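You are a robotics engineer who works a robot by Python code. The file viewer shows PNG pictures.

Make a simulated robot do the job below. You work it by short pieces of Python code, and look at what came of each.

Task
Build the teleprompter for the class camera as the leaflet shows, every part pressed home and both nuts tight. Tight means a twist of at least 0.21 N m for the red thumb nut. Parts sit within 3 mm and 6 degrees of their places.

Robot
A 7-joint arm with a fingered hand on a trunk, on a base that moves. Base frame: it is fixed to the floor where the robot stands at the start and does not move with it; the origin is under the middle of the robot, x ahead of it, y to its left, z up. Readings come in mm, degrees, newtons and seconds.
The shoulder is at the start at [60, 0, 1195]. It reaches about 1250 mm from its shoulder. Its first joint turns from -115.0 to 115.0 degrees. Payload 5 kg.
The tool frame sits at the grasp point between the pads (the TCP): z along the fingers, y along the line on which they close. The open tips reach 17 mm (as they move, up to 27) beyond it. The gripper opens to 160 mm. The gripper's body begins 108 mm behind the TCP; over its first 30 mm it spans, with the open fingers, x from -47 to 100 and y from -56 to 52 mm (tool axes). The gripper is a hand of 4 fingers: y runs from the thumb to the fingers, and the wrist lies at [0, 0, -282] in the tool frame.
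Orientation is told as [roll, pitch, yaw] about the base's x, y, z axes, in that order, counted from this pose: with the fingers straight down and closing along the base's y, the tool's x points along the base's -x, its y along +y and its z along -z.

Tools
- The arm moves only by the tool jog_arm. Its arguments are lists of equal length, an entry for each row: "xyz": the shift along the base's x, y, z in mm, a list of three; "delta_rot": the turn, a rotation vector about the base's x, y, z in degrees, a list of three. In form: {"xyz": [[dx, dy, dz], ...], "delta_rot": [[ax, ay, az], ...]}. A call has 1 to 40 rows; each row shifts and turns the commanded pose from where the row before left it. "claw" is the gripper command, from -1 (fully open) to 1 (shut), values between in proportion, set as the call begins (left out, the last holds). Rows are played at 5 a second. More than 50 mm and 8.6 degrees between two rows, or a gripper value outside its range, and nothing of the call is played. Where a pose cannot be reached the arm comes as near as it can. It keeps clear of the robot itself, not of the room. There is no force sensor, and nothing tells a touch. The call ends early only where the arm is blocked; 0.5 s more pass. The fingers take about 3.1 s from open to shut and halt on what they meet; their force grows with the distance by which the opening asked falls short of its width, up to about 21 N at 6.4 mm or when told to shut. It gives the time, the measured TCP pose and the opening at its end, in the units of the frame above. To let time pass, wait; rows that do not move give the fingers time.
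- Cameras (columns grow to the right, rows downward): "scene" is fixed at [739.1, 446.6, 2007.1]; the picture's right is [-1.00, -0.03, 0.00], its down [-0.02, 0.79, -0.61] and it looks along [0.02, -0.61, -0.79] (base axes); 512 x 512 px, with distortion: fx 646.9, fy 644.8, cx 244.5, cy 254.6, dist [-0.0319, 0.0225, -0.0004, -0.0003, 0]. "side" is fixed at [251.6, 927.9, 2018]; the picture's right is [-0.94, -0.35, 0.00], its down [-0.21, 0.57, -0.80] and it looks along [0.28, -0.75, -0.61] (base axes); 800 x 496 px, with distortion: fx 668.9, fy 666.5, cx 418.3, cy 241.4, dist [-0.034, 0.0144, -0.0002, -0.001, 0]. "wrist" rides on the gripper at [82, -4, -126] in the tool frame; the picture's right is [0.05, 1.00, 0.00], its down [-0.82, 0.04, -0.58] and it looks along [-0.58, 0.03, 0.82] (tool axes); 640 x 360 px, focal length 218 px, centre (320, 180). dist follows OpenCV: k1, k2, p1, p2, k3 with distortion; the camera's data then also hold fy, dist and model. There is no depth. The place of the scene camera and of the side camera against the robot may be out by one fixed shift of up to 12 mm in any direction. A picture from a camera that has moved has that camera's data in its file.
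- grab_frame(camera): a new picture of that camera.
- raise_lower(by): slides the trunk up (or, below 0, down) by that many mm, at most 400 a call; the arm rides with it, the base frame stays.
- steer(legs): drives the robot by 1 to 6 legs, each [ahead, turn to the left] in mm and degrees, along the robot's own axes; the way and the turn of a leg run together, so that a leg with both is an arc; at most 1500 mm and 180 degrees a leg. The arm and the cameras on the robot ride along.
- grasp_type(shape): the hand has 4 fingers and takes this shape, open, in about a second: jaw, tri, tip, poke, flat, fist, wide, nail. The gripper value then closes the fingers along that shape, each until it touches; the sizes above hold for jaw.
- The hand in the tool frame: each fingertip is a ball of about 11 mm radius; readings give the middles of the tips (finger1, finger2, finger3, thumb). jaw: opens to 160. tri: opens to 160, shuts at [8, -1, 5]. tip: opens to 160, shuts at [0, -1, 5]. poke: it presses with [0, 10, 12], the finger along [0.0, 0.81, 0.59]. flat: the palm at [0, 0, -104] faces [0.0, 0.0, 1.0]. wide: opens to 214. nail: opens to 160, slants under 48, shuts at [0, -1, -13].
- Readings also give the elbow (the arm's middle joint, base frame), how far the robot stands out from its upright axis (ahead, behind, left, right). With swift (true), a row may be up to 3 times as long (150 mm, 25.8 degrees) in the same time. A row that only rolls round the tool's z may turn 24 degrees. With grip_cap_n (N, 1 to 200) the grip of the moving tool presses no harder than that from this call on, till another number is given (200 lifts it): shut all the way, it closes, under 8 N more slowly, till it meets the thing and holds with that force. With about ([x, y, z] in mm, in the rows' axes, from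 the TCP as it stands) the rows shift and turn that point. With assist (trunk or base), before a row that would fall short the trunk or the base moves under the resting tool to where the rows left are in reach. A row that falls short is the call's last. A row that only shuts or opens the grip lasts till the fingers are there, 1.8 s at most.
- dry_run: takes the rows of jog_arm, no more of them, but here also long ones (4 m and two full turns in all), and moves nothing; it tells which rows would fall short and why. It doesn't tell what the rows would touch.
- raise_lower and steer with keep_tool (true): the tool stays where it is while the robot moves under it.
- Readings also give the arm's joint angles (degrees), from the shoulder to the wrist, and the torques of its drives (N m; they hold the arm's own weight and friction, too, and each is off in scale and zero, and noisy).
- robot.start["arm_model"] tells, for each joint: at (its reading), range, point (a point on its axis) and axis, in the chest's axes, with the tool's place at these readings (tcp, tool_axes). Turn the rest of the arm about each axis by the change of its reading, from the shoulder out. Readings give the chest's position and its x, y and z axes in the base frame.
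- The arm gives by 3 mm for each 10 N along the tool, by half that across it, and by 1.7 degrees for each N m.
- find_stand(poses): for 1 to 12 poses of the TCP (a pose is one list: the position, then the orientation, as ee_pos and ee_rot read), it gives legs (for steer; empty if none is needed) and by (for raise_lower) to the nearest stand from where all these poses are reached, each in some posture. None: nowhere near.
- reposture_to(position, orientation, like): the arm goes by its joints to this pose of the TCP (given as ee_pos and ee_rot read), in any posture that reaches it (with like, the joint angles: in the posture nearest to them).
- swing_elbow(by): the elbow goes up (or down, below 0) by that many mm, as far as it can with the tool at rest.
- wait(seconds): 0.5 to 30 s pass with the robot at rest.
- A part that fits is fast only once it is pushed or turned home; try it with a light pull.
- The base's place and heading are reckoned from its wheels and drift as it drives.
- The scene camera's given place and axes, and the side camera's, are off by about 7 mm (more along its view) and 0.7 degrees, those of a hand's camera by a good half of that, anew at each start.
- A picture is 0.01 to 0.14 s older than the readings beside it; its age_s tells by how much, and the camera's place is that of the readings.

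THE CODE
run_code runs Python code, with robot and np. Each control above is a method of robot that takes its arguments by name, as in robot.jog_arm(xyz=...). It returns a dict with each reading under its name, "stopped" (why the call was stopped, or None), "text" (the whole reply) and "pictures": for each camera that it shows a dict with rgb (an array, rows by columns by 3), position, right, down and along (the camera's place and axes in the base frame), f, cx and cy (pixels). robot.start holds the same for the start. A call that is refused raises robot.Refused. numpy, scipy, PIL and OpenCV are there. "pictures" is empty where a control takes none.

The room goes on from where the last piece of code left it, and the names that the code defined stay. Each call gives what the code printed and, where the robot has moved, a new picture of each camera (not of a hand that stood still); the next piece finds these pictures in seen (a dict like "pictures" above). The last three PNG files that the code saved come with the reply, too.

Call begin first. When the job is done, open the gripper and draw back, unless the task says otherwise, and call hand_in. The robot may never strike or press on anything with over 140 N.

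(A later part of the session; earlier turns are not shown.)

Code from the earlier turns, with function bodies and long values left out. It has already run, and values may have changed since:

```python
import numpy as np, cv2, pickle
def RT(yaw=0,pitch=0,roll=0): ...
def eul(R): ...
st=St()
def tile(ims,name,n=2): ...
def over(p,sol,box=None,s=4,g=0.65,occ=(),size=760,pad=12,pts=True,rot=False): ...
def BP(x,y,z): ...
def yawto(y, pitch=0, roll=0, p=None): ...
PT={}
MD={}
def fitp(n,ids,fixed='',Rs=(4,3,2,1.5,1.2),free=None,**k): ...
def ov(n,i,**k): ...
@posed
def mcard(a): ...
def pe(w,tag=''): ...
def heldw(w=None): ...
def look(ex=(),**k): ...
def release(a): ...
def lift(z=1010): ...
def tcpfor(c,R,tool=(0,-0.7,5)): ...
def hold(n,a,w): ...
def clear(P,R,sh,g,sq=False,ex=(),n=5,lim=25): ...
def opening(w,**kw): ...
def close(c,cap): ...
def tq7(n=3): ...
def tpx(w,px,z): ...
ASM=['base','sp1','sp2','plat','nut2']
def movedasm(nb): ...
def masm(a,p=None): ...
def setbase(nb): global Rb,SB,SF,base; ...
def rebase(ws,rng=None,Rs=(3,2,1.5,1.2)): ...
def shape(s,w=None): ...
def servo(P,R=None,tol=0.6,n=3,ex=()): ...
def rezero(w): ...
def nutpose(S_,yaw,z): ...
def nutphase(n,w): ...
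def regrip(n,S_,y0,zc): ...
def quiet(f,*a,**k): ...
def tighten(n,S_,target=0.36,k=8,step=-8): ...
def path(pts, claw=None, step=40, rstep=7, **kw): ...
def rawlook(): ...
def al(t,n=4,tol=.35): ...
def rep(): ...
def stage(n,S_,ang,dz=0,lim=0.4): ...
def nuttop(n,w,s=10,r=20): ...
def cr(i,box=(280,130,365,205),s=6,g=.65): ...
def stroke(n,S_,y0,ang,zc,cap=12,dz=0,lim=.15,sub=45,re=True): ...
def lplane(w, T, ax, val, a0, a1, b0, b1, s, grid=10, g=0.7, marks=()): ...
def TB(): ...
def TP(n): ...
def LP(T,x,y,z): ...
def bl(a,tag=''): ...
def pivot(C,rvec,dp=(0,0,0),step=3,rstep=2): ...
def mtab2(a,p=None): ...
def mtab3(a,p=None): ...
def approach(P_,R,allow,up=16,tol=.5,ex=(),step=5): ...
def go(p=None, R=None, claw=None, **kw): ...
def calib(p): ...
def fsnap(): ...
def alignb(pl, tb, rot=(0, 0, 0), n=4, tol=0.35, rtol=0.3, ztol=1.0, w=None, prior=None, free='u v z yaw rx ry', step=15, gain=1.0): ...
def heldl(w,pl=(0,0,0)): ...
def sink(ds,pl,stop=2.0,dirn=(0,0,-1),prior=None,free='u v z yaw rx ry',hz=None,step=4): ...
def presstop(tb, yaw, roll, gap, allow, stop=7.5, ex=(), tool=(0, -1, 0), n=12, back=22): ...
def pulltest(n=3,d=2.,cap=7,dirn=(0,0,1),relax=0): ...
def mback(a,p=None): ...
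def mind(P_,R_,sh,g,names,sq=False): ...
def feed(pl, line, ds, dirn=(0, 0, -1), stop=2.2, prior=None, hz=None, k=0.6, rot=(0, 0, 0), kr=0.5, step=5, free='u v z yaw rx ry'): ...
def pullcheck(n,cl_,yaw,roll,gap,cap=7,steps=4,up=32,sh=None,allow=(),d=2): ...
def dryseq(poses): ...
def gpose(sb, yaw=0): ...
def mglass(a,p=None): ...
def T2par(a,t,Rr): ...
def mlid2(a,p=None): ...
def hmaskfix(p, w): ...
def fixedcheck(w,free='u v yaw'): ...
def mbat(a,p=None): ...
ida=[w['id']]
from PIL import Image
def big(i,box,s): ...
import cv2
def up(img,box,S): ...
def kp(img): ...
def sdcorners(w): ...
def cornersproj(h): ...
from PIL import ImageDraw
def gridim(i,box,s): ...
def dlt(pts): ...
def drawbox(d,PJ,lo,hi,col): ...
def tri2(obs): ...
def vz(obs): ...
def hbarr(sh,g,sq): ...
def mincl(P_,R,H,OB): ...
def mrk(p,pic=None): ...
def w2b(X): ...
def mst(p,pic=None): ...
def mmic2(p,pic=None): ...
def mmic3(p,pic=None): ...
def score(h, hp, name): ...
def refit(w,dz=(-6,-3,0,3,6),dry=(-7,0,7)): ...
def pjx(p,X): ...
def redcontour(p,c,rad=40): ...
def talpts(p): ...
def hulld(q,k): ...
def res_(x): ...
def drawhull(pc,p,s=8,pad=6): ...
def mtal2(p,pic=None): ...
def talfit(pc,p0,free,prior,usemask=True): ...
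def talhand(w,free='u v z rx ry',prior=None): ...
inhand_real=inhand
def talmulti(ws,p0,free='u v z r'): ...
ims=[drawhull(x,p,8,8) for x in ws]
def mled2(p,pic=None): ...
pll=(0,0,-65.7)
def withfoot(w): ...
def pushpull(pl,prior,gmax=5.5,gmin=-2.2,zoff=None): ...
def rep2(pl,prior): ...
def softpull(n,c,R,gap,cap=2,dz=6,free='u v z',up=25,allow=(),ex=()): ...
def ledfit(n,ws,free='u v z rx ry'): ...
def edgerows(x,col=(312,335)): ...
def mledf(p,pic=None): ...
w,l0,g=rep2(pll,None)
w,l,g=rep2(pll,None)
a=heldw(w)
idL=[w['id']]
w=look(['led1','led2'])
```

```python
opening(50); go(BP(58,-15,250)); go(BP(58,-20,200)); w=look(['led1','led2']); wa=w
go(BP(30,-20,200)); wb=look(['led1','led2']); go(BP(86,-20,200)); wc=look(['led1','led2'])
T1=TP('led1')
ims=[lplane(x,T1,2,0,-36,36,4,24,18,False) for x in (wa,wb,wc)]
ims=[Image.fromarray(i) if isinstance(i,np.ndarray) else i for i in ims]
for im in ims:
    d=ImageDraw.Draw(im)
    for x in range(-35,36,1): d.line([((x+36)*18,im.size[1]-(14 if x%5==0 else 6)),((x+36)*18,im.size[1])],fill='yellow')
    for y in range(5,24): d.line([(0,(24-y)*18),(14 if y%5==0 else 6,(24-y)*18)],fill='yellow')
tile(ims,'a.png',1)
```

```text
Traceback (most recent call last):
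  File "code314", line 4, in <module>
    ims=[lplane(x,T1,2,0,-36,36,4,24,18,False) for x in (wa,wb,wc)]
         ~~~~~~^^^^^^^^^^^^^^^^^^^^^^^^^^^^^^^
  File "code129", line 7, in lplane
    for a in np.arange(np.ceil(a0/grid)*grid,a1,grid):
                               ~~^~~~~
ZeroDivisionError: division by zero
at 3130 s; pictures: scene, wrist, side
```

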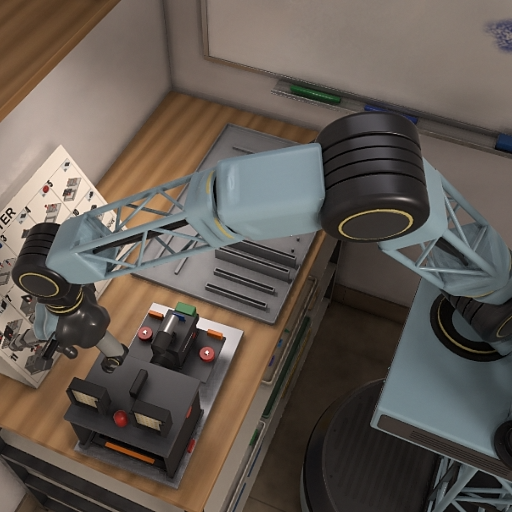

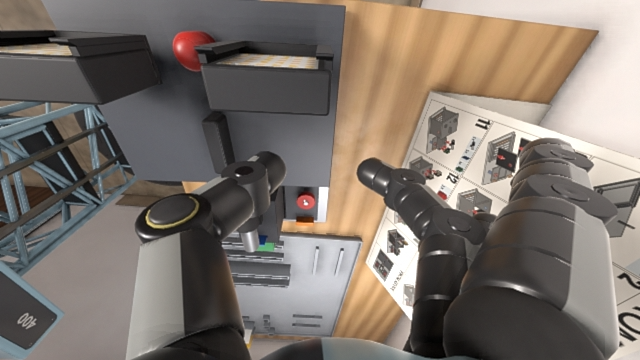

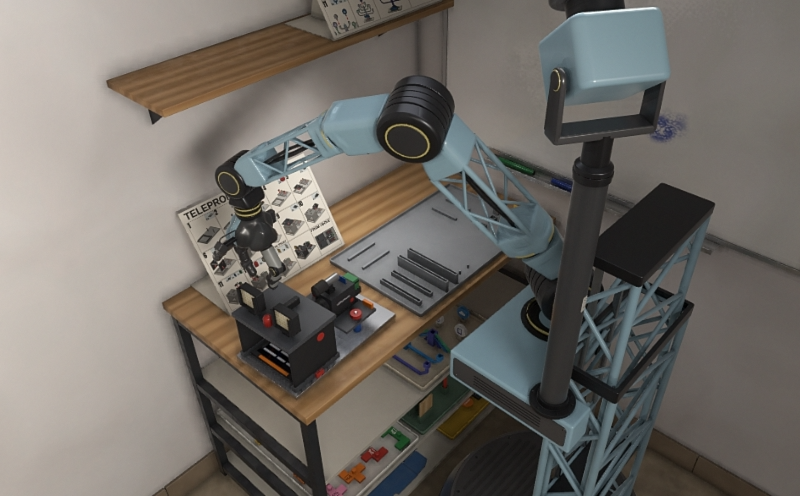

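```python
def planeimg(p,T,z,x0,x1,y0,y1,s,gam=.6):
    xs=np.arange(x0,x1,1/s); ys=np.arange(y1,y0,-1/s); Xg,Yg=np.meshgrid(xs,ys); X=np.stack([Xg,Yg,0*Xg+z],-1).reshape(-1,3)@T[1].T+T[0]
    q=pjx(p,X).reshape(*Xg.shape,2).astype(np.float32); im=cv2.remap(p['rgb'],q[...,0],q[...,1],cv2.INTER_CUBIC).astype(float)
    im=np.clip((im-15)/85,0,1)**.8*255; im=Image.fromarray(im.astype(np.uint8)); d=ImageDraw.Draw(im)
    for x in range(int(x0)+1,int(x1)):
        d.line([((x-x0)*s,im.size[1]-(14 if x%5==0 else 6)),((x-x0)*s,im.size[1])],fill='yellow')
        if x%5==0: d.text(((x-x0)*s-6,im.size[1]-26),str(x),fill='yellow')
    for y in range(int(y0)+1,int(y1)):
        d.line([(0,(y1-y)*s),(14 if y%5==0 else 6,(y1-y)*s)],fill='yellow')
        if y%5==0: d.text((16,(y1-y)*s-5),str(y),fill='yellow')
    return im
tile([planeimg(x,T1,0,-36,36,4,24,18) for x in (wa,wb,wc)],'a.png',1)
```

```text
at 3130 s; pictures: a.png
```

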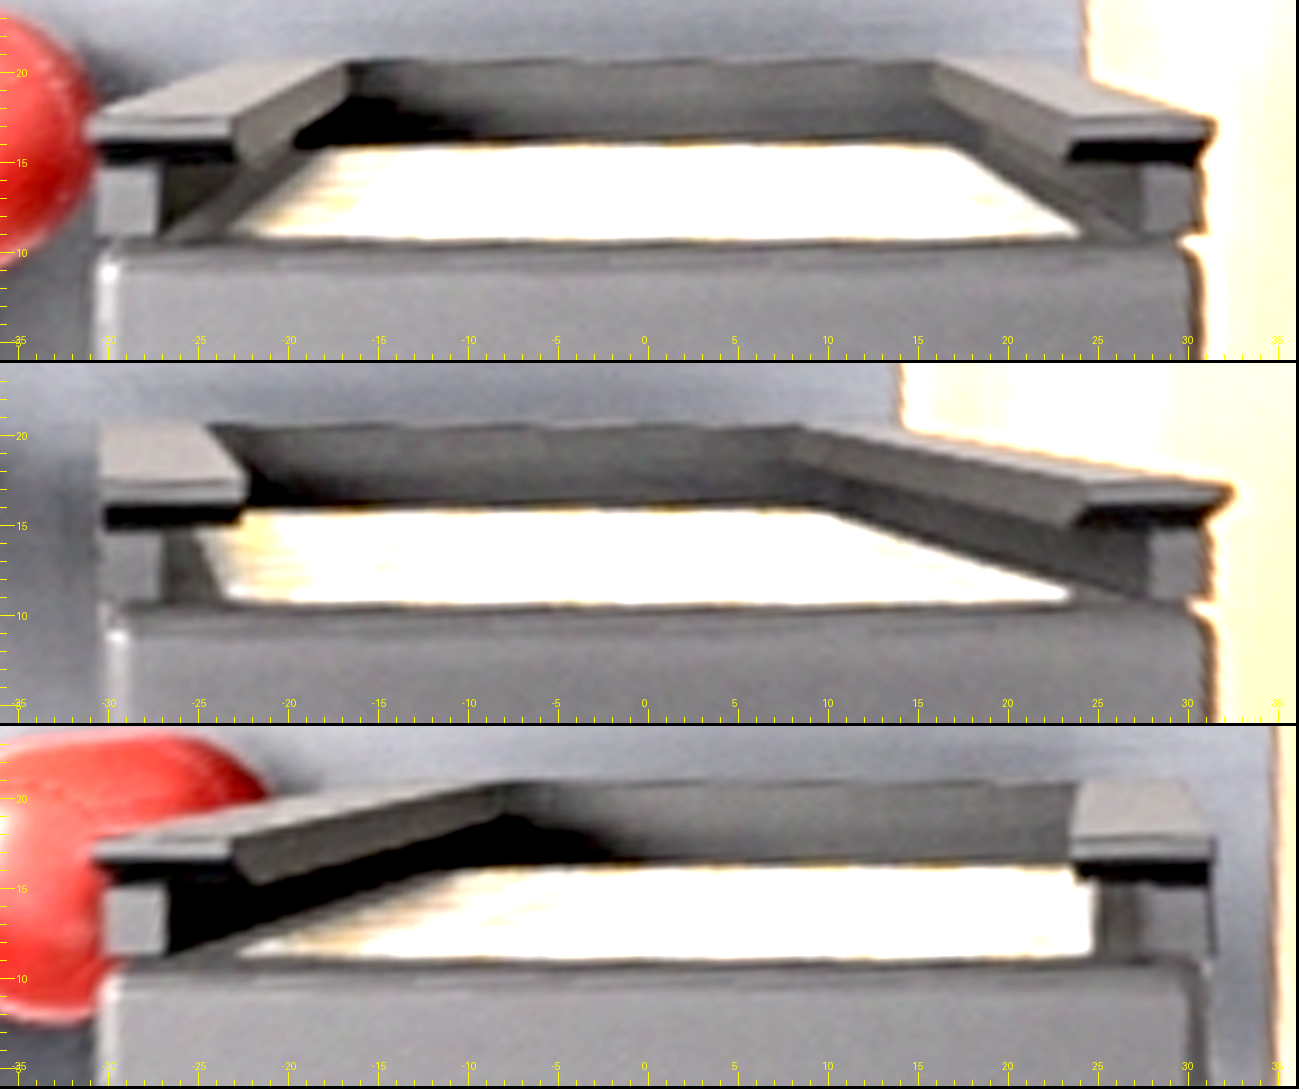

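```python
go(BP(30,-20,260)); lift(1070); go([870,-200,1020]); opening(60); go([796,-440,930],RT(-90,0,0)); st.yaw=-90; w=look(); st.cp=w['P'].copy(); idf=[w['id']]
go([796,-480,900]); w=look(); idf.append(w['id'])
opening(11); yawto(0,0,0,[800,-470,905]); w=look(); idf.append(w['id'])
go([800,-497,895]); w=look(); idf.append(w['id'])
for n in ['white','yel']: print({k:round(float(v),2) for k,v in PT[n].items()})
PT['yel']['t']=1.5
fitp('yel',idf+ida,free='u v z yaw w t',Rs=(2,1.5,1.2))
tile([ov('yel',i,size=450,pad=6) for i in idf]+[ov('white',i,size=450,pad=6) for i in idf],'a.png',4)
Tw=TP('white')
for dz in [10,12,14]:
    for rol in [-4,0,4]:
        R=RT(.45,0,rol); P_=tcpfor(LP(Tw,0,0,-dz),R,(0,-1,5)); print(dz,rol,mind(P_,R,'tip',11,['yel','white','r5']))
```

```text
{'u': 795.26, 'v': -495.5, 'z': 848.2, 'yaw': 0.45, 'rx': 0.0, 'ry': 0.0, 'w': 27.43, 't': 1.5, 'h': 62.0}
{'u': 795.64, 'v': -540.35, 'z': 848.04, 'yaw': 0.62, 'rx': -0.21, 'ry': 0.0, 'w': 27.14, 't': 1.51, 'h': 62.0}
yel fit n=514 med|e|=0.14 in=0.82: u 795.64(0.05), v -540.39(0.08), z 847.97(0.14), yaw 0.53(0.14), w 27.23(0.05), t 1.52(0.04)
10 -4 {'yel': (np.float64(7.3), 'thumb-0'), 'white': (np.float64(3.6), 'thumb-tip'), 'r5': (np.float64(15.6), 'f2-tip')}
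10 0 {'yel': (np.float64(5.3), 'thumb-1'), 'white': (np.float64(3.7), 'thumb-tip'), 'r5': (np.float64(16.7), 'f2-tip')}
10 4 {'yel': (np.float64(3.0), 'thumb-1'), 'white': (np.float64(3.7), 'thumb-tip'), 'r5': (np.float64(16.1), 'thumb-tip')}
12 -4 {'yel': (np.float64(6.5), 'thumb-0'), 'white': (np.float64(3.6), 'thumb-tip'), 'r5': (np.float64(13.9), 'f2-tip')}
12 0 {'yel': (np.float64(4.2), 'thumb-1'), 'white': (np.float64(3.7), 'thumb-tip'), 'r5': (np.float64(15.0), 'f2-tip')}
12 4 {'yel': (np.float64(1.9), 'thumb-1'), 'white': (np.float64(3.7), 'thumb-tip'), 'r5': (np.float64(14.4), 'thumb-tip')}
14 -4 {'yel': (np.float64(5.5), 'thumb-1'), 'white': (np.float64(3.6), 'thumb-tip'), 'r5': (np.float64(12.2), 'f2-tip')}
14 0 {'yel': (np.float64(3.2), 'thumb-1'), 'white': (np.float64(3.7), 'thumb-tip'), 'r5': (np.float64(13.3), 'f2-tip')}
14 4 {'yel': (np.float64(0.4), 'thumb-1'), 'white': (np.float64(3.7), 'thumb-tip'), 'r5': (np.float64(12.7), 'thumb-tip')}
at 3146 s; pictures: scene, wrist, side, a.png
```

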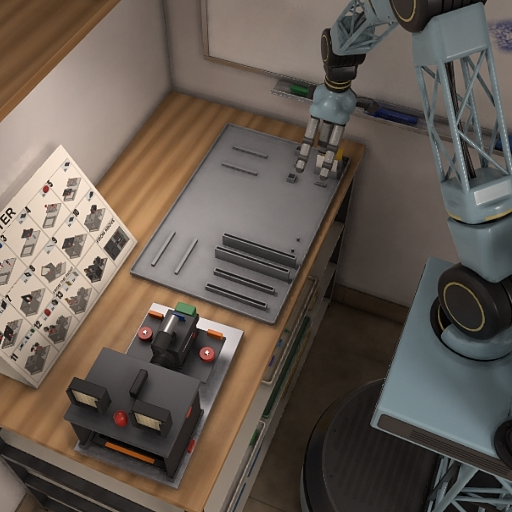

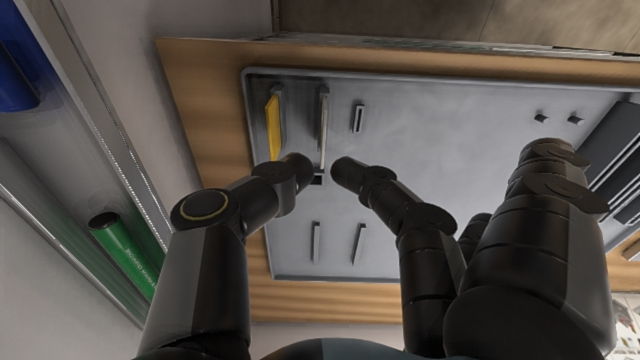

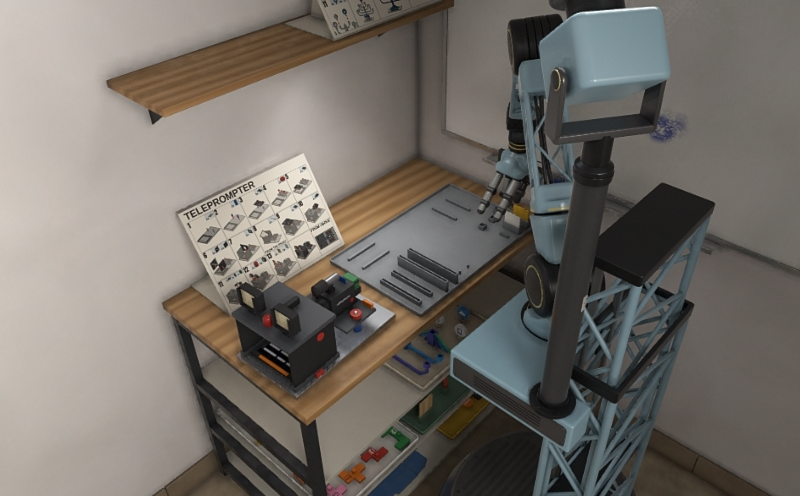

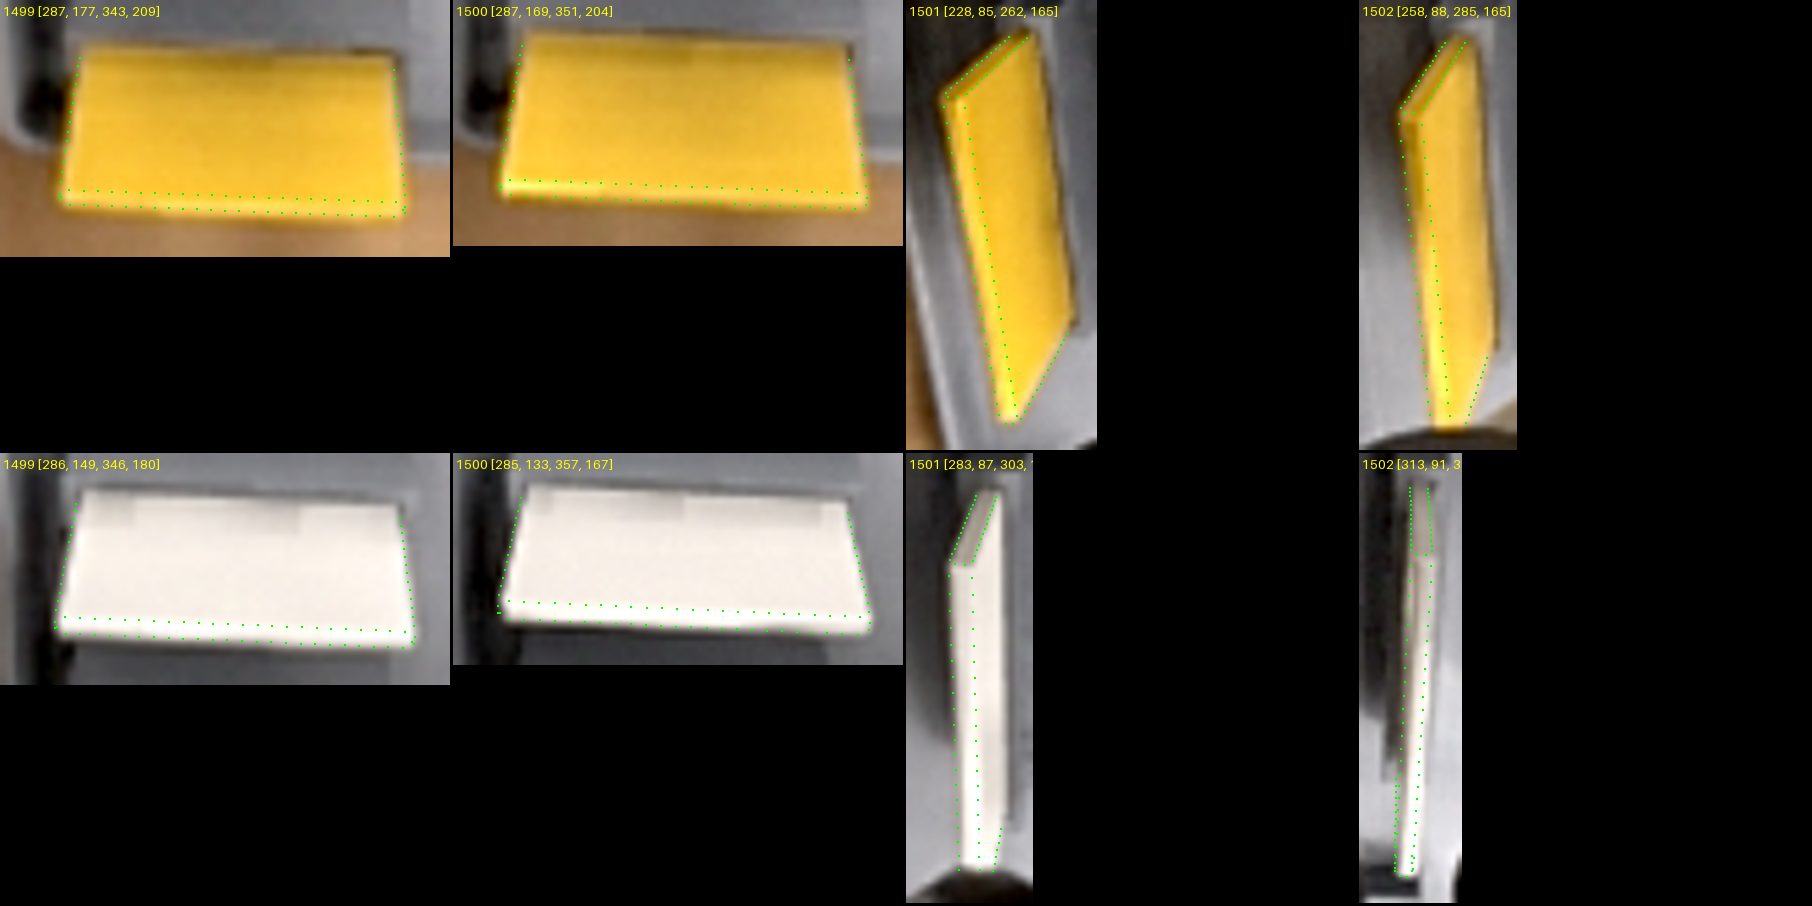

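```python
import inspect
print(list(PT.keys()))
print({k:PT[k] for k in PT if k in ('white','yel','led1','led2','fw','fy')})
w=look(); pe(w)
S=mcard(PT['white']); 
for s in S: print({k:(np.round(v,1).tolist() if isinstance(v,np.ndarray) and v.size<30 else (v if not isinstance(v,np.ndarray) else v.shape)) for k,v in s.items()})
ov('white',w,size=900,pad=60)
print(st.cp, st.yaw, eul(st.cR), st.gap)
```

```text
['r1', 'r2', 'r3', 'r4', 'base', 'white', 'yel', 'r5', 'r6', 'r7', 'sp1', 'sp2', 'plat', 'nut2', 'nut1', 'tab', 'red', 'blue', 'back', 'glass', 'lid', 'cam', 'bat', 'sd', 'mic', 'tally', 'led1', 'led2']
{'white': {'u': 795.26, 'v': -495.5, 'z': 848.2, 'yaw': 0.45, 'rx': 0, 'ry': 0, 'w': 27.42922428817939, 't': 1.5, 'h': 62}, 'yel': {'u': 795.6433628755289, 'v': -540.3865594512812, 'z': 847.9707404901642, 'yaw': 0.5294207874308943, 'rx': -0.21302253788321662, 'ry': 0, 'w': 27.226471507448448, 't': 1.5180837219427554, 'h': 62}, 'led1': {'w': 30.95486899761667, 'y0': -10.1, 'y1': 10.874508889543431, 'y2': 17.67674803319265, 'h': 50.4573373130266, 'b': 8.00125653995914, 'dz': 0.05793693073374556, 'bb': 7, 'rx': -0.19540476262673198, 'ry': -0.15868786200974136, 'yaw': 3.38152631487663, 'u': 943.7940084428284, 'v': 347.81197853359134, 'z': 1004.7336617226955, 'y3': 15.423713465595709, 'b2': 3, 'fy': 0}, 'led2': {'w': 30.95486899761667, 'y0': -10.1, 'y1': 10.874508889543431, 'y2': 17.67674803319265, 'h': 50.4573373130266, 'b': 8.00125653995914, 'dz': 0.05793693073374556, 'bb': 7, 'rx': 0.01853677370815845, 'ry': 0.18813388836084627, 'yaw': 3.61553560106091, 'u': 827.8383931883034, 'v': 340.90763819784144, 'z': 1004.5860926647489, 'y3': 15.423713465595709, 'b2': 3, 'fy': 0, 'fh': 65.7}}
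 1503 P [ 799.24 -496.17  893.99] ypr [-0.03 -0.6  -0.18] P-cp [-0.76  0.83 -1.01] read-P [-0.32  0.34 -0.29] gap 11.1
{'k': 'b', 'lo': [-27.4, -1.5, -62.0], 'hi': [27.4, 1.5, 0.0], 'e': 'all', 'R': [[1.0, -0.0, 0.0], [0.0, 1.0, 0.0], [0.0, 0.0, 1.0]], 't': [795.3, -495.5, 848.2]}
[ 800. -497.  895.] 0 [0. 0. 0.] 11.1
at 3146 s; pictures: scene, wrist, side
```

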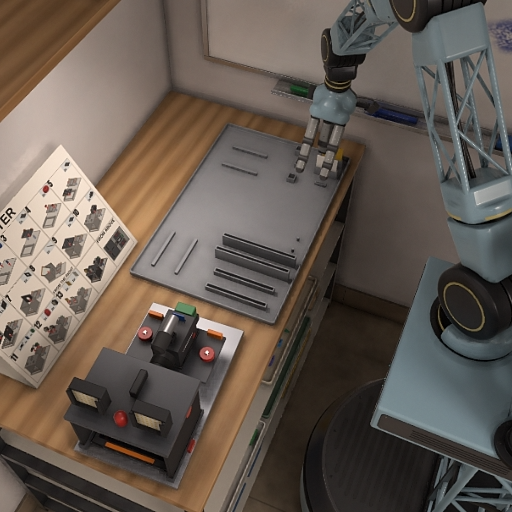

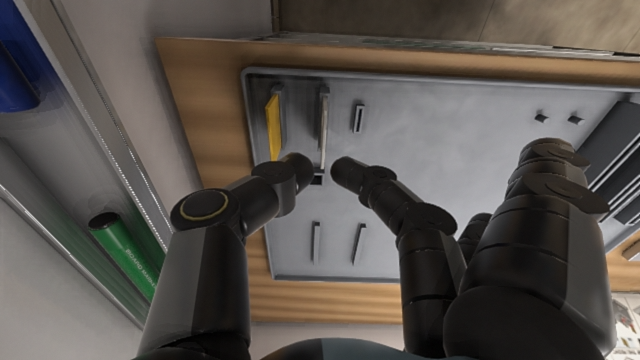

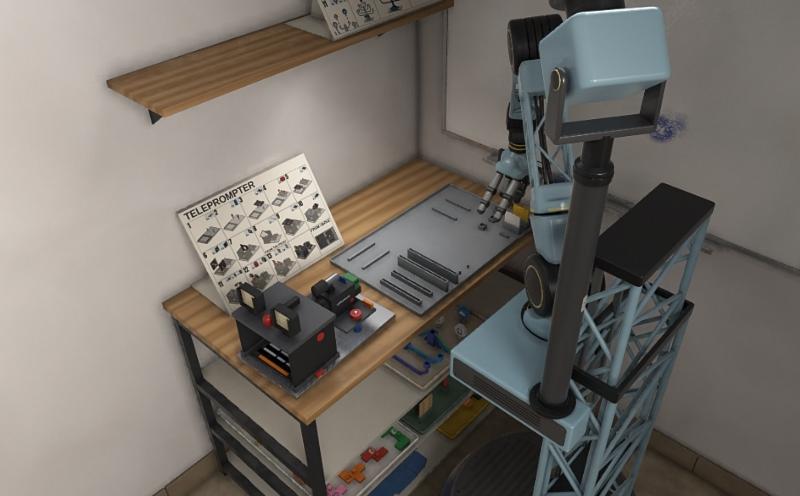

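```python
c=LP(TP('white'),0,0,-13)
for roll in (0,2,4):
  for gap in (9,11):
    R=RT(0.45,0,roll); P_=tcpfor(c,R,(0,-1,5))
    print(roll,gap,P_.round(1),mind(P_,R,'tip',gap,['yel','white','r5','r6','r7']), clear(P_,R,'tip',gap,ex=['white'],n=3))
    print('   sq',clear(P_,R,'tip',3,sq=True,ex=['white'],n=3))
display=ov('white',w,size=900,pad=60)
print(type(display))
```

```text
clear: yel/thumb-1 4.4, r5/f2-tip 13.6, r6/thumb-tip 20.7
0 9 [ 795.3 -494.5  840.2] {'yel': (np.float64(4.4), 'thumb-1'), 'white': (np.float64(2.7), 'thumb-tip'), 'r5': (np.float64(13.6), 'f2-tip'), 'r6': (np.float64(20.7), 'thumb-tip'), 'r7': (np.float64(32.8), 'f2-tip')} None
clear: yel/thumb-1 6.0, r5/f2-tip 12.2, r6/thumb-tip 22.9
   sq None
clear: yel/thumb-1 3.7, r5/f2-tip 14.1, r6/thumb-tip 20.0
0 11 [ 795.3 -494.5  840.2] {'yel': (np.float64(3.7), 'thumb-1'), 'white': (np.float64(3.7), 'thumb-tip'), 'r5': (np.float64(14.1), 'f2-tip'), 'r6': (np.float64(20.0), 'thumb-tip'), 'r7': (np.float64(32.4), 'f2-tip')} None
clear: yel/thumb-1 6.0, r5/f2-tip 12.2, r6/thumb-tip 22.9
   sq None
clear: yel/thumb-1 3.2, r5/thumb-tip 13.6, r6/thumb-tip 20.3
2 9 [ 795.3 -494.7  840.2] {'yel': (np.float64(3.2), 'thumb-1'), 'white': (np.float64(2.7), 'thumb-tip'), 'r5': (np.float64(13.6), 'thumb-tip'), 'r6': (np.float64(20.3), 'thumb-tip'), 'r7': (np.float64(33.3), 'f2-tip')} None
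clear: yel/thumb-1 4.6, r5/thumb-tip 12.3, r6/thumb-tip 22.6
   sq None
clear: yel/thumb-1 2.6, r5/thumb-tip 14.0, r6/thumb-tip 19.6
2 11 [ 795.3 -494.7  840.2] {'yel': (np.float64(2.6), 'thumb-1'), 'white': (np.float64(3.7), 'thumb-tip'), 'r5': (np.float64(14.0), 'thumb-tip'), 'r6': (np.float64(19.6), 'thumb-tip'), 'r7': (np.float64(32.9), 'f2-tip')} None
clear: yel/thumb-1 4.6, r5/thumb-tip 12.3, r6/thumb-tip 22.6
   sq None
clear: yel/thumb-1 1.7, r5/thumb-tip 13.1, r6/thumb-tip 19.9
4 9 [ 795.3 -494.9  840.3] {'yel': (np.float64(1.7), 'thumb-1'), 'white': (np.float64(2.7), 'thumb-tip'), 'r5': (np.float64(13.1), 'thumb-tip'), 'r6': (np.float64(19.9), 'thumb-tip'), 'r7': (np.float64(33.8), 'f2-tip')} None
clear: yel/thumb-1 3.1, r5/thumb-tip 11.9, r6/thumb-tip 22.3
   sq None
clear: yel/thumb-1 1.2, r5/thumb-tip 13.5, r6/thumb-tip 19.1
4 11 [ 795.3 -494.9  840.3] {'yel': (np.float64(1.2), 'thumb-1'), 'white': (np.float64(3.7), 'thumb-tip'), 'r5': (np.float64(13.5), 'thumb-tip'), 'r6': (np.float64(19.1), 'thumb-tip'), 'r7': (np.float64(33.5), 'f2-tip')} None
clear: yel/thumb-1 3.1, r5/thumb-tip 11.9, r6/thumb-tip 22.3
   sq None
<class 'PIL.Image.Image'>
at 3146 s; pictures: none, as the robot has not moved
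```

```python
R=RT(0.45,0,1); P_=tcpfor(c,R,(0,-1,5))
st.allow={'white','yel','r5'}
w=servo(P_+[0,0,30],R,n=3,tol=.5,ex=['white']); pe(w)
a=ov('white',w,size=600,pad=50)
tile([a,cr(w,(250,80,410,220),4)],'a.png',2)
```

```text
servo 1504 [ -3.69   1.27 -23.91] [1.18 0.6  0.48]
  servo 1505 [0.82 0.33 0.09] [0.19 0.19 0.02]
  servo 1506 [-0.88 -0.77  0.2 ] [-0.07 -0.48 -0.02]
 1506 P [ 796.14 -493.82  870.02] ypr [0.47 0.47 1.07] P-cp [-0.74  1.67 -1.14] read-P [-0.35  0.94  0.18] gap 11.1
at 3149 s; pictures: scene, wrist, side, a.png
```

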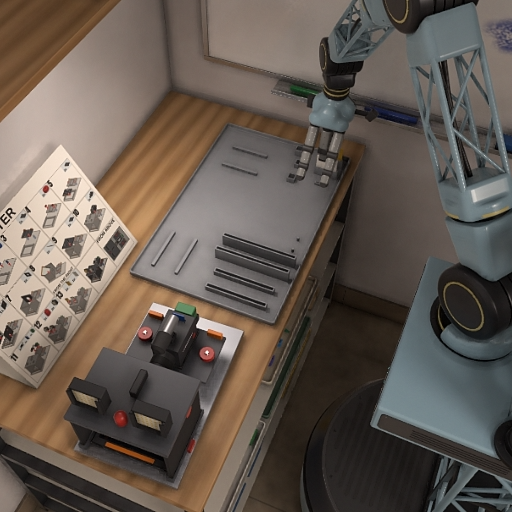

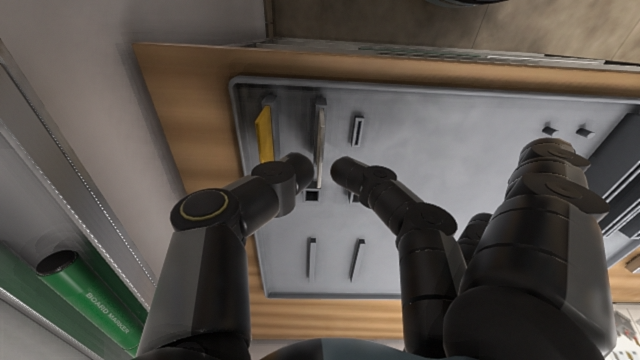

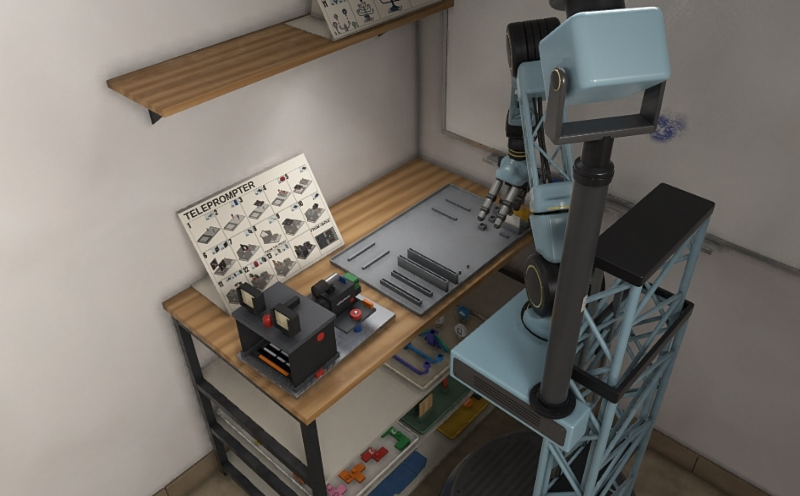

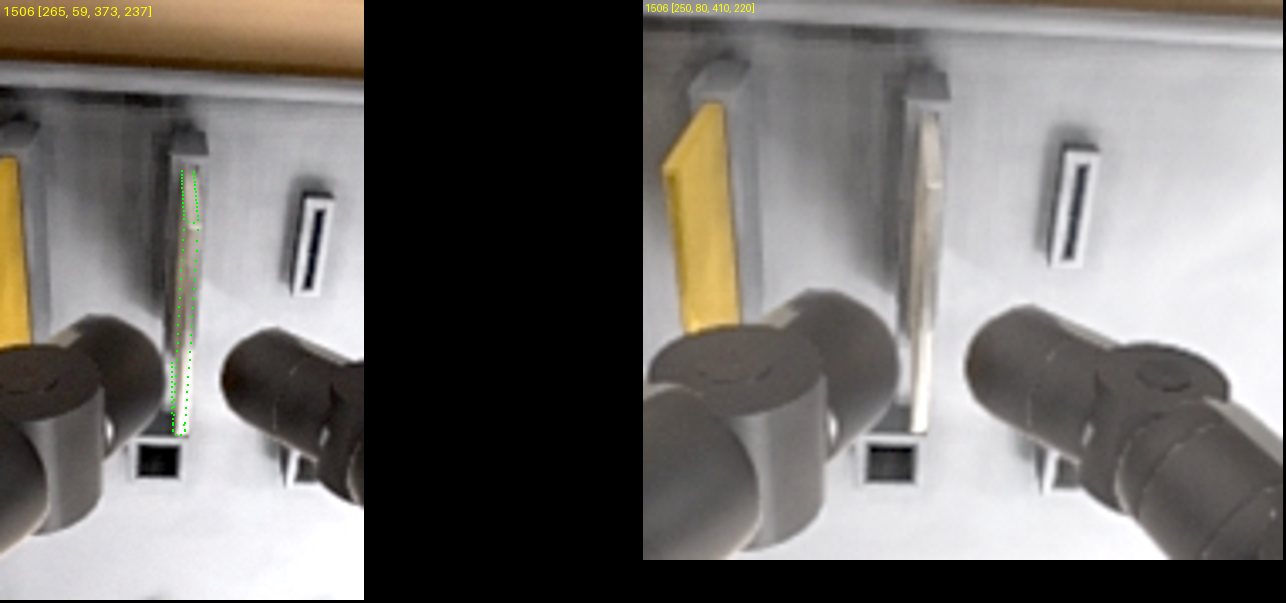

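```python
P_=P_+[0,0.2,0]
go(st.cp+(P_+[0,0,14]-w['P'])*[.6,.6,1],step=5); w=look(['white']); pe(w)
go(st.cp+(P_-w['P'])*[.6,.6,1],step=4); w=look(['white']); pe(w); print(P_-w['P'])
a=ov('white',w,size=600,pad=50)
tile([a,cr(w,(250,80,410,240),4)],'a.png',2)
```

```text
1507 P [ 794.04 -494.23  854.71] ypr [0.49 0.44 1.04] P-cp [-2.31  1.6  -0.64] read-P [-0.48 -0.09  0.09] gap 11.1
 1508 P [ 797.99 -492.26  840.18] ypr [0.56 0.47 1.06] P-cp [ 0.92  3.67 -0.68] read-P [-1.88 -0.92  0.02] gap 11.1
[-2.74 -2.13  0.03]
at 3152 s; pictures: scene, wrist, side, a.png
```

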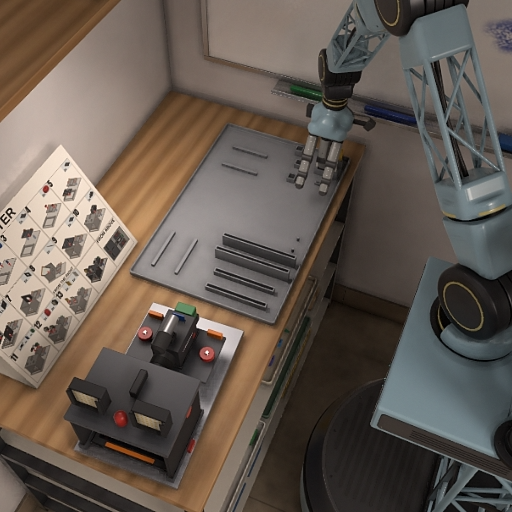

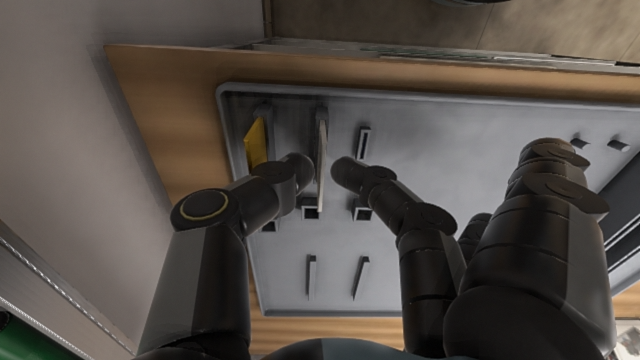

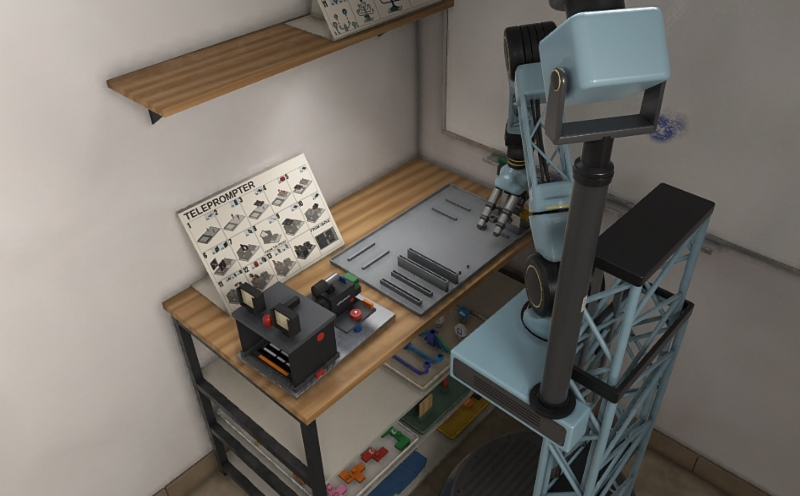

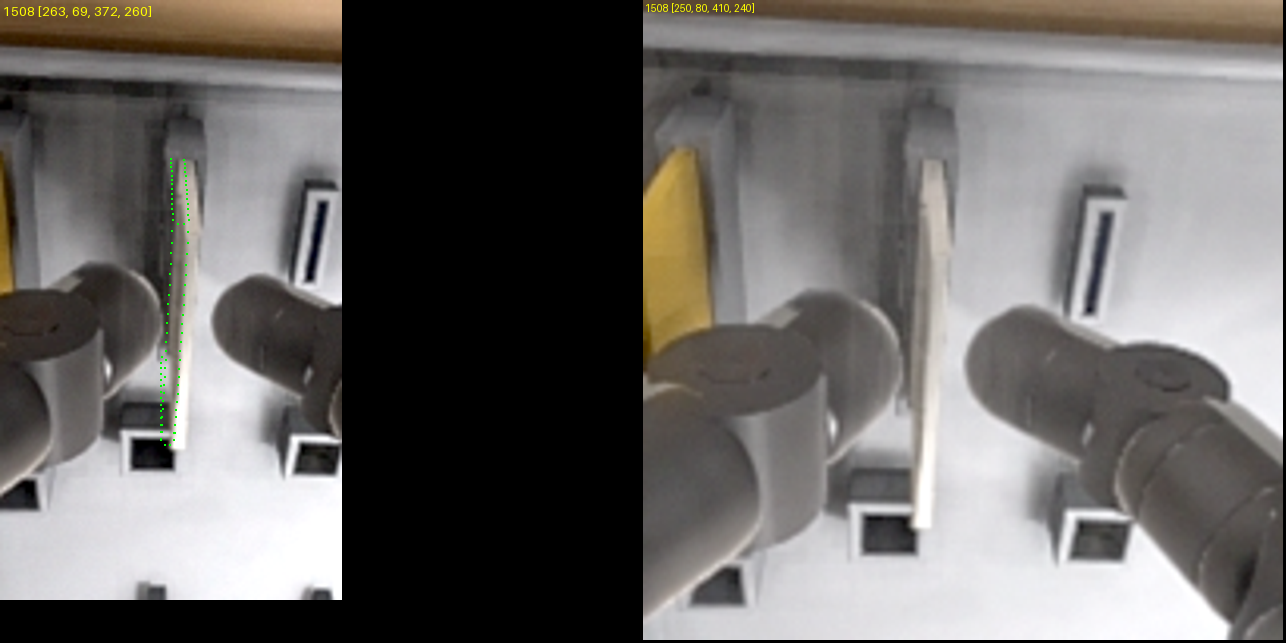

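```python
w=look(['white']); pe(w); print(P_-w['P'])
S_=sum([MD[n](PT[n]) for n in ('white','yel','r5','r6','r7')],[])
a=over(w,S_,size=900,pad=20)
tile([a,cr(w,(230,90,400,240),5)],'a.png',2)
print(st.tq)
```

```text
1509 P [ 797.38 -493.06  840.28] ypr [0.56 0.47 1.06] P-cp [ 0.3   2.87 -0.58] read-P [-1.26 -0.12  0.02] gap 11.1
[-2.13 -1.33 -0.07]
[ -1.16 -34.85  -2.83 -10.75  -0.49   0.77  -0.19]
at 3153 s; pictures: scene, wrist, side, a.png
```

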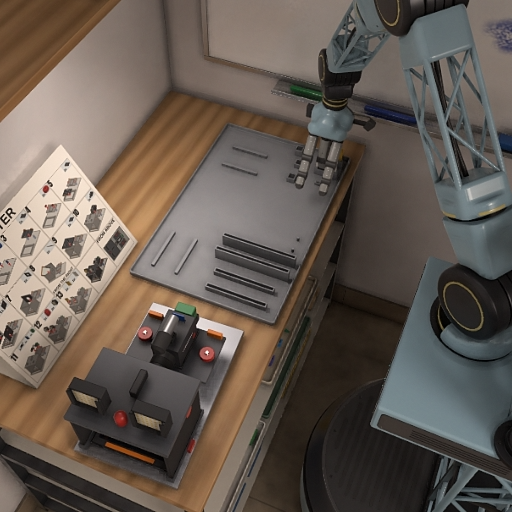

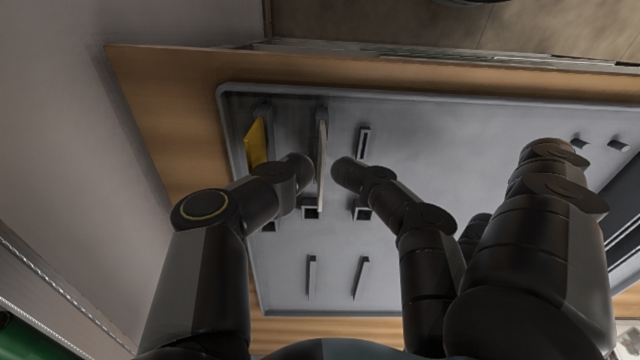

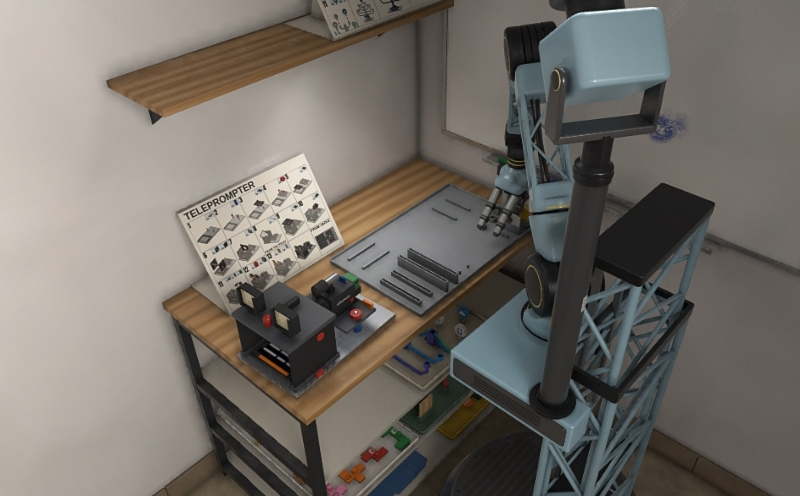

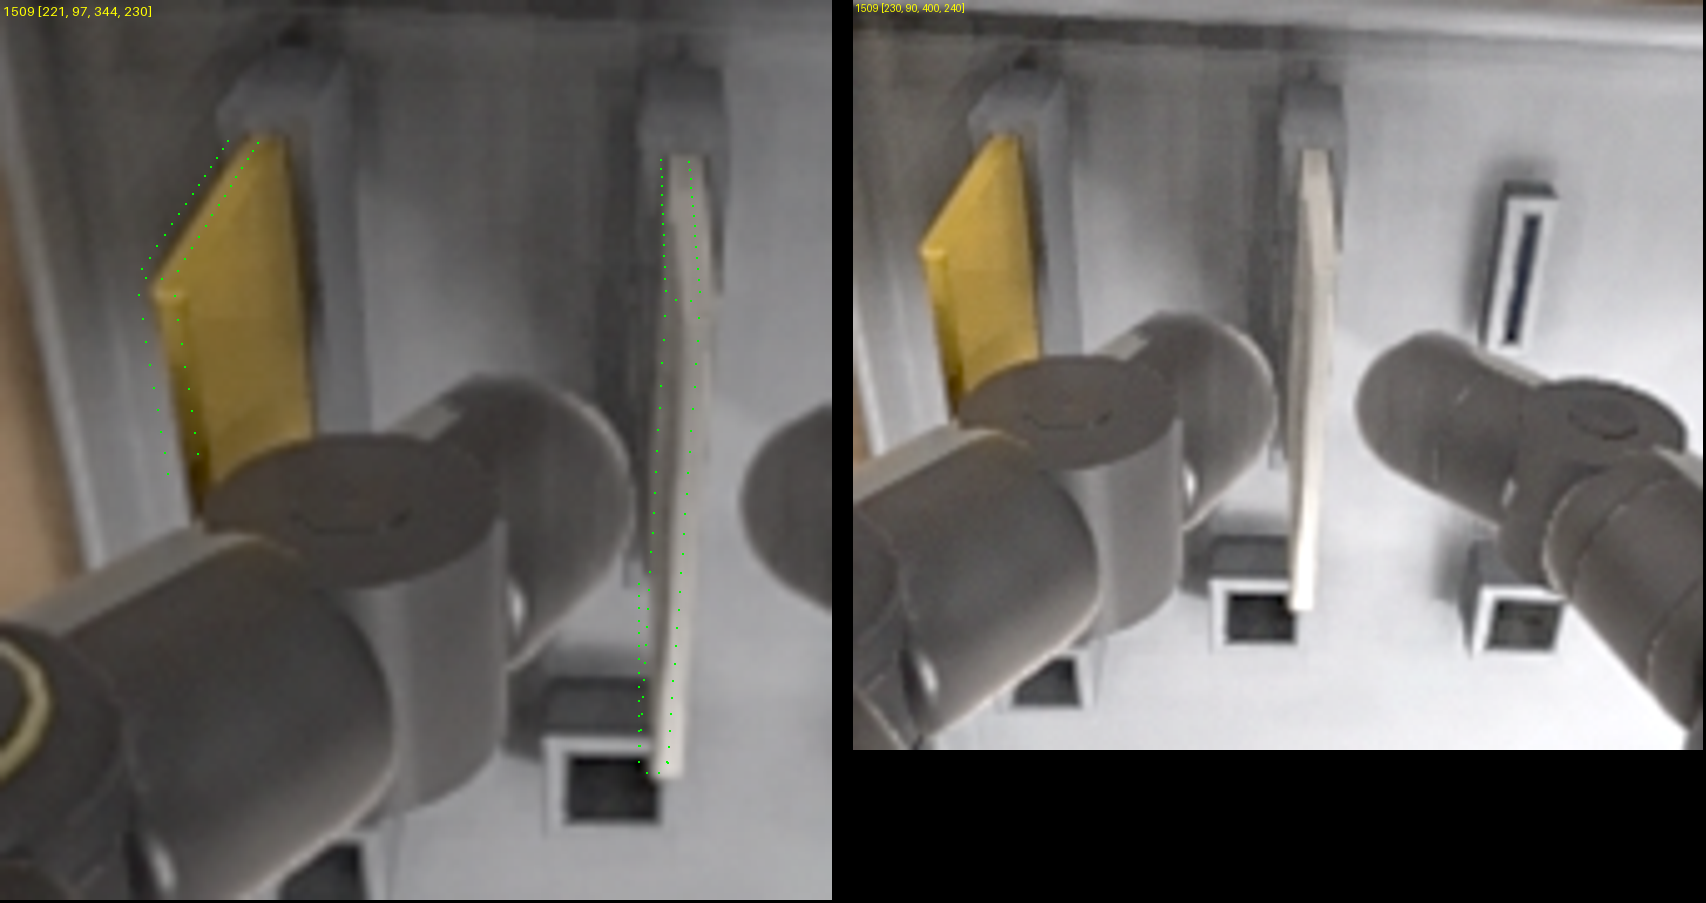

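```python
w_pre=w
close(0,15); print(st.gap)
w=look(['white']); pe(w)
print(st.tq)
tile([cr(w_pre,(260,90,380,240),6),cr(w,(260,90,380,240),6)],'a.png',2)
```

```text
0.8
 1510 P [ 797.92 -492.16  840.23] ypr [0.56 0.47 1.08] P-cp [ 0.84  3.77 -0.63] read-P [-1.84 -0.93 -0.03] gap 0.8
[ -0.99 -35.38  -3.47 -11.06  -0.51   0.66  -0.22]
at 3156 s; pictures: scene, wrist, side, a.png
```

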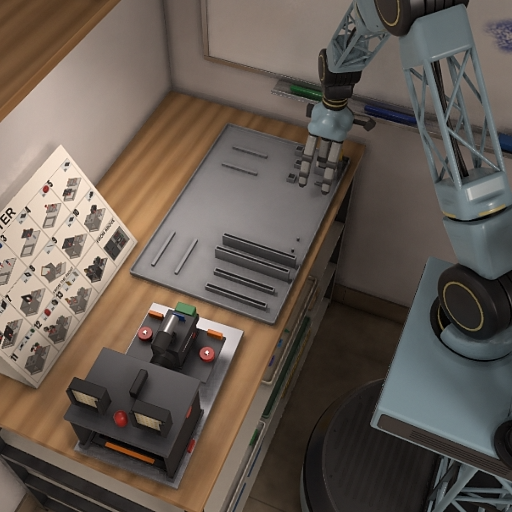

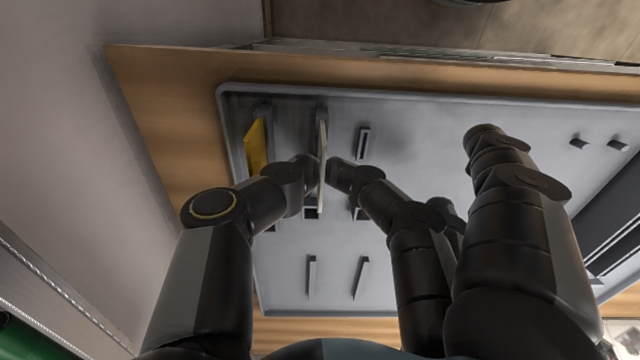

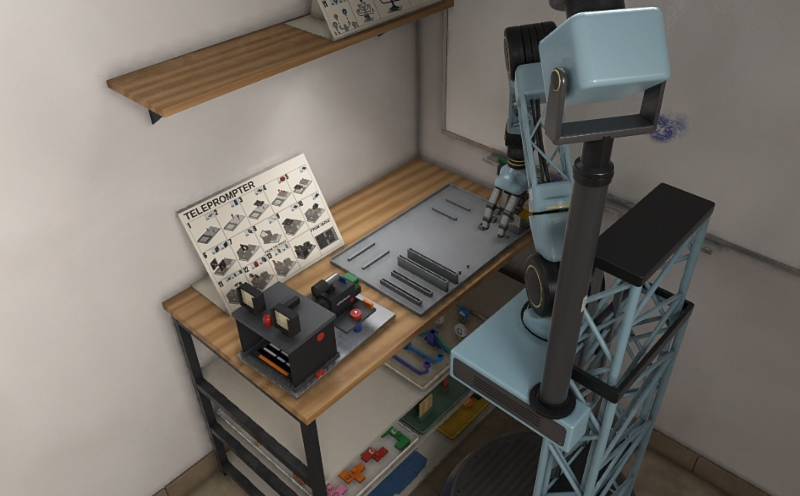

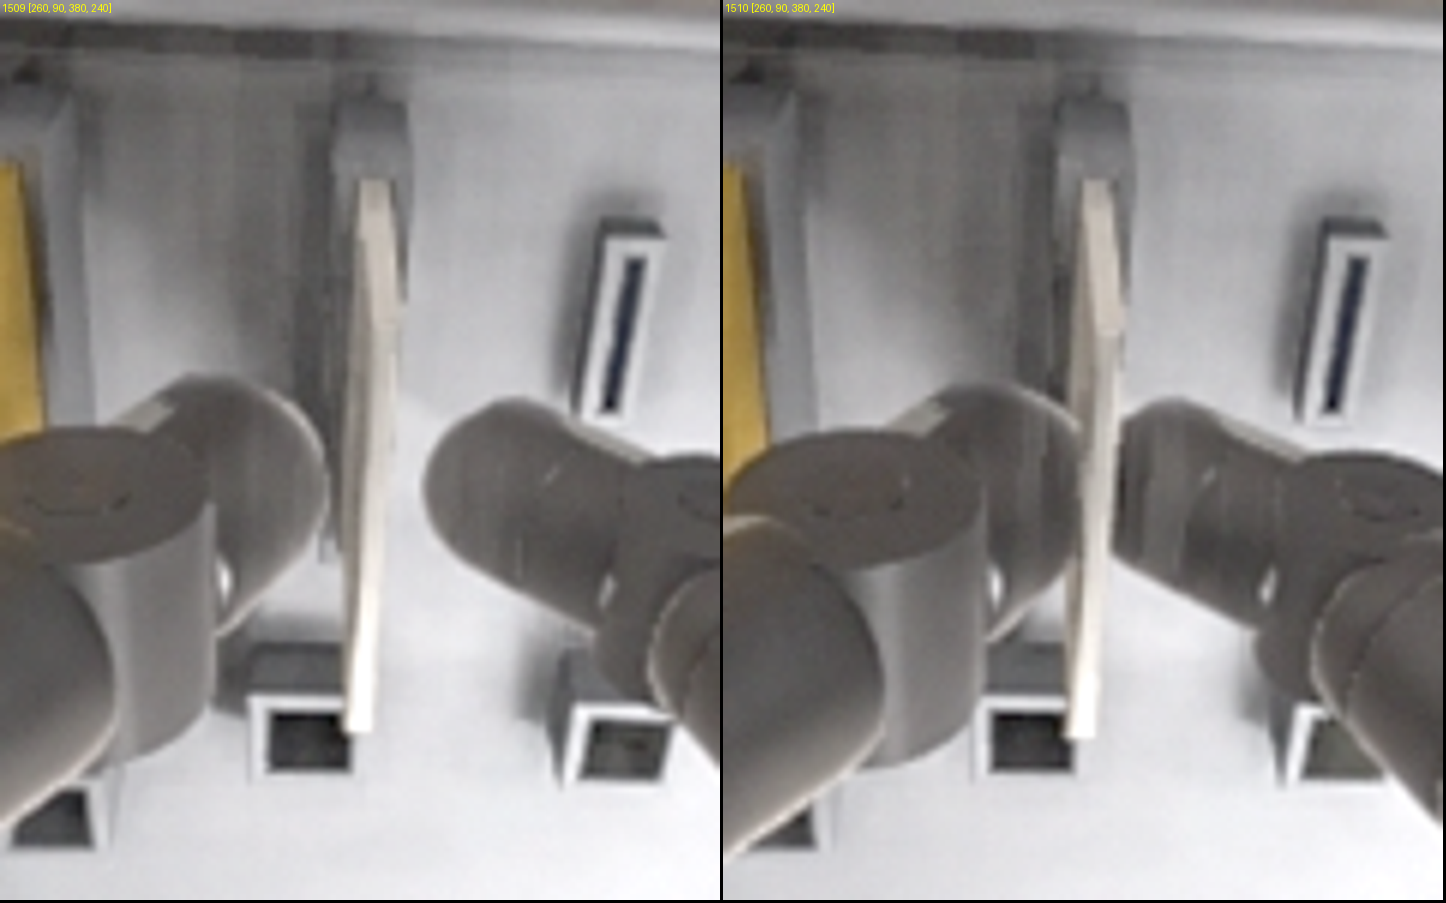

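```python
wc=dict(w); wc['P']=np.array([796.6,-494.4,840.2])
whitepar=dict(PT['white']); whitepar['w']=27.2
hold('white',whitepar,wc)
w_g=w
ws=[w]
for dz in (6,10,10,12):
    go(st.cp+[0,0,dz],step=5); w=look(); pe(w); ws.append(w)
tile([cr(x,(270,90,370,240),4) for x in ws],'a.png',5)
```

```text
in hand u -1.42 v -0.94 z 8.01 yaw -0.10 rx -1.08 ry -0.47
 1511 P [ 795.92 -493.49  847.77] ypr [0.48 0.46 1.1 ] P-cp [-1.16  2.44  0.91] read-P [-1.52 -0.49  0.13] gap 0.8
 1512 P [ 795.9  -493.96  856.85] ypr [0.47 0.44 1.08] P-cp [-1.18  1.97 -0.01] read-P [-0.24 -0.49 -0.25] gap 0.8
 1513 P [ 795.95 -494.28  865.83] ypr [0.45 0.44 1.04] P-cp [-1.12  1.65 -1.03] read-P [-0.91  0.56 -0.13] gap 0.8
 1514 P [ 794.99 -494.38  877.9 ] ypr [0.49 0.44 1.07] P-cp [-2.08  1.54 -0.96] read-P [-0.74 -0.31  0.2 ] gap 0.8
at 3161 s; pictures: scene, wrist, side
```

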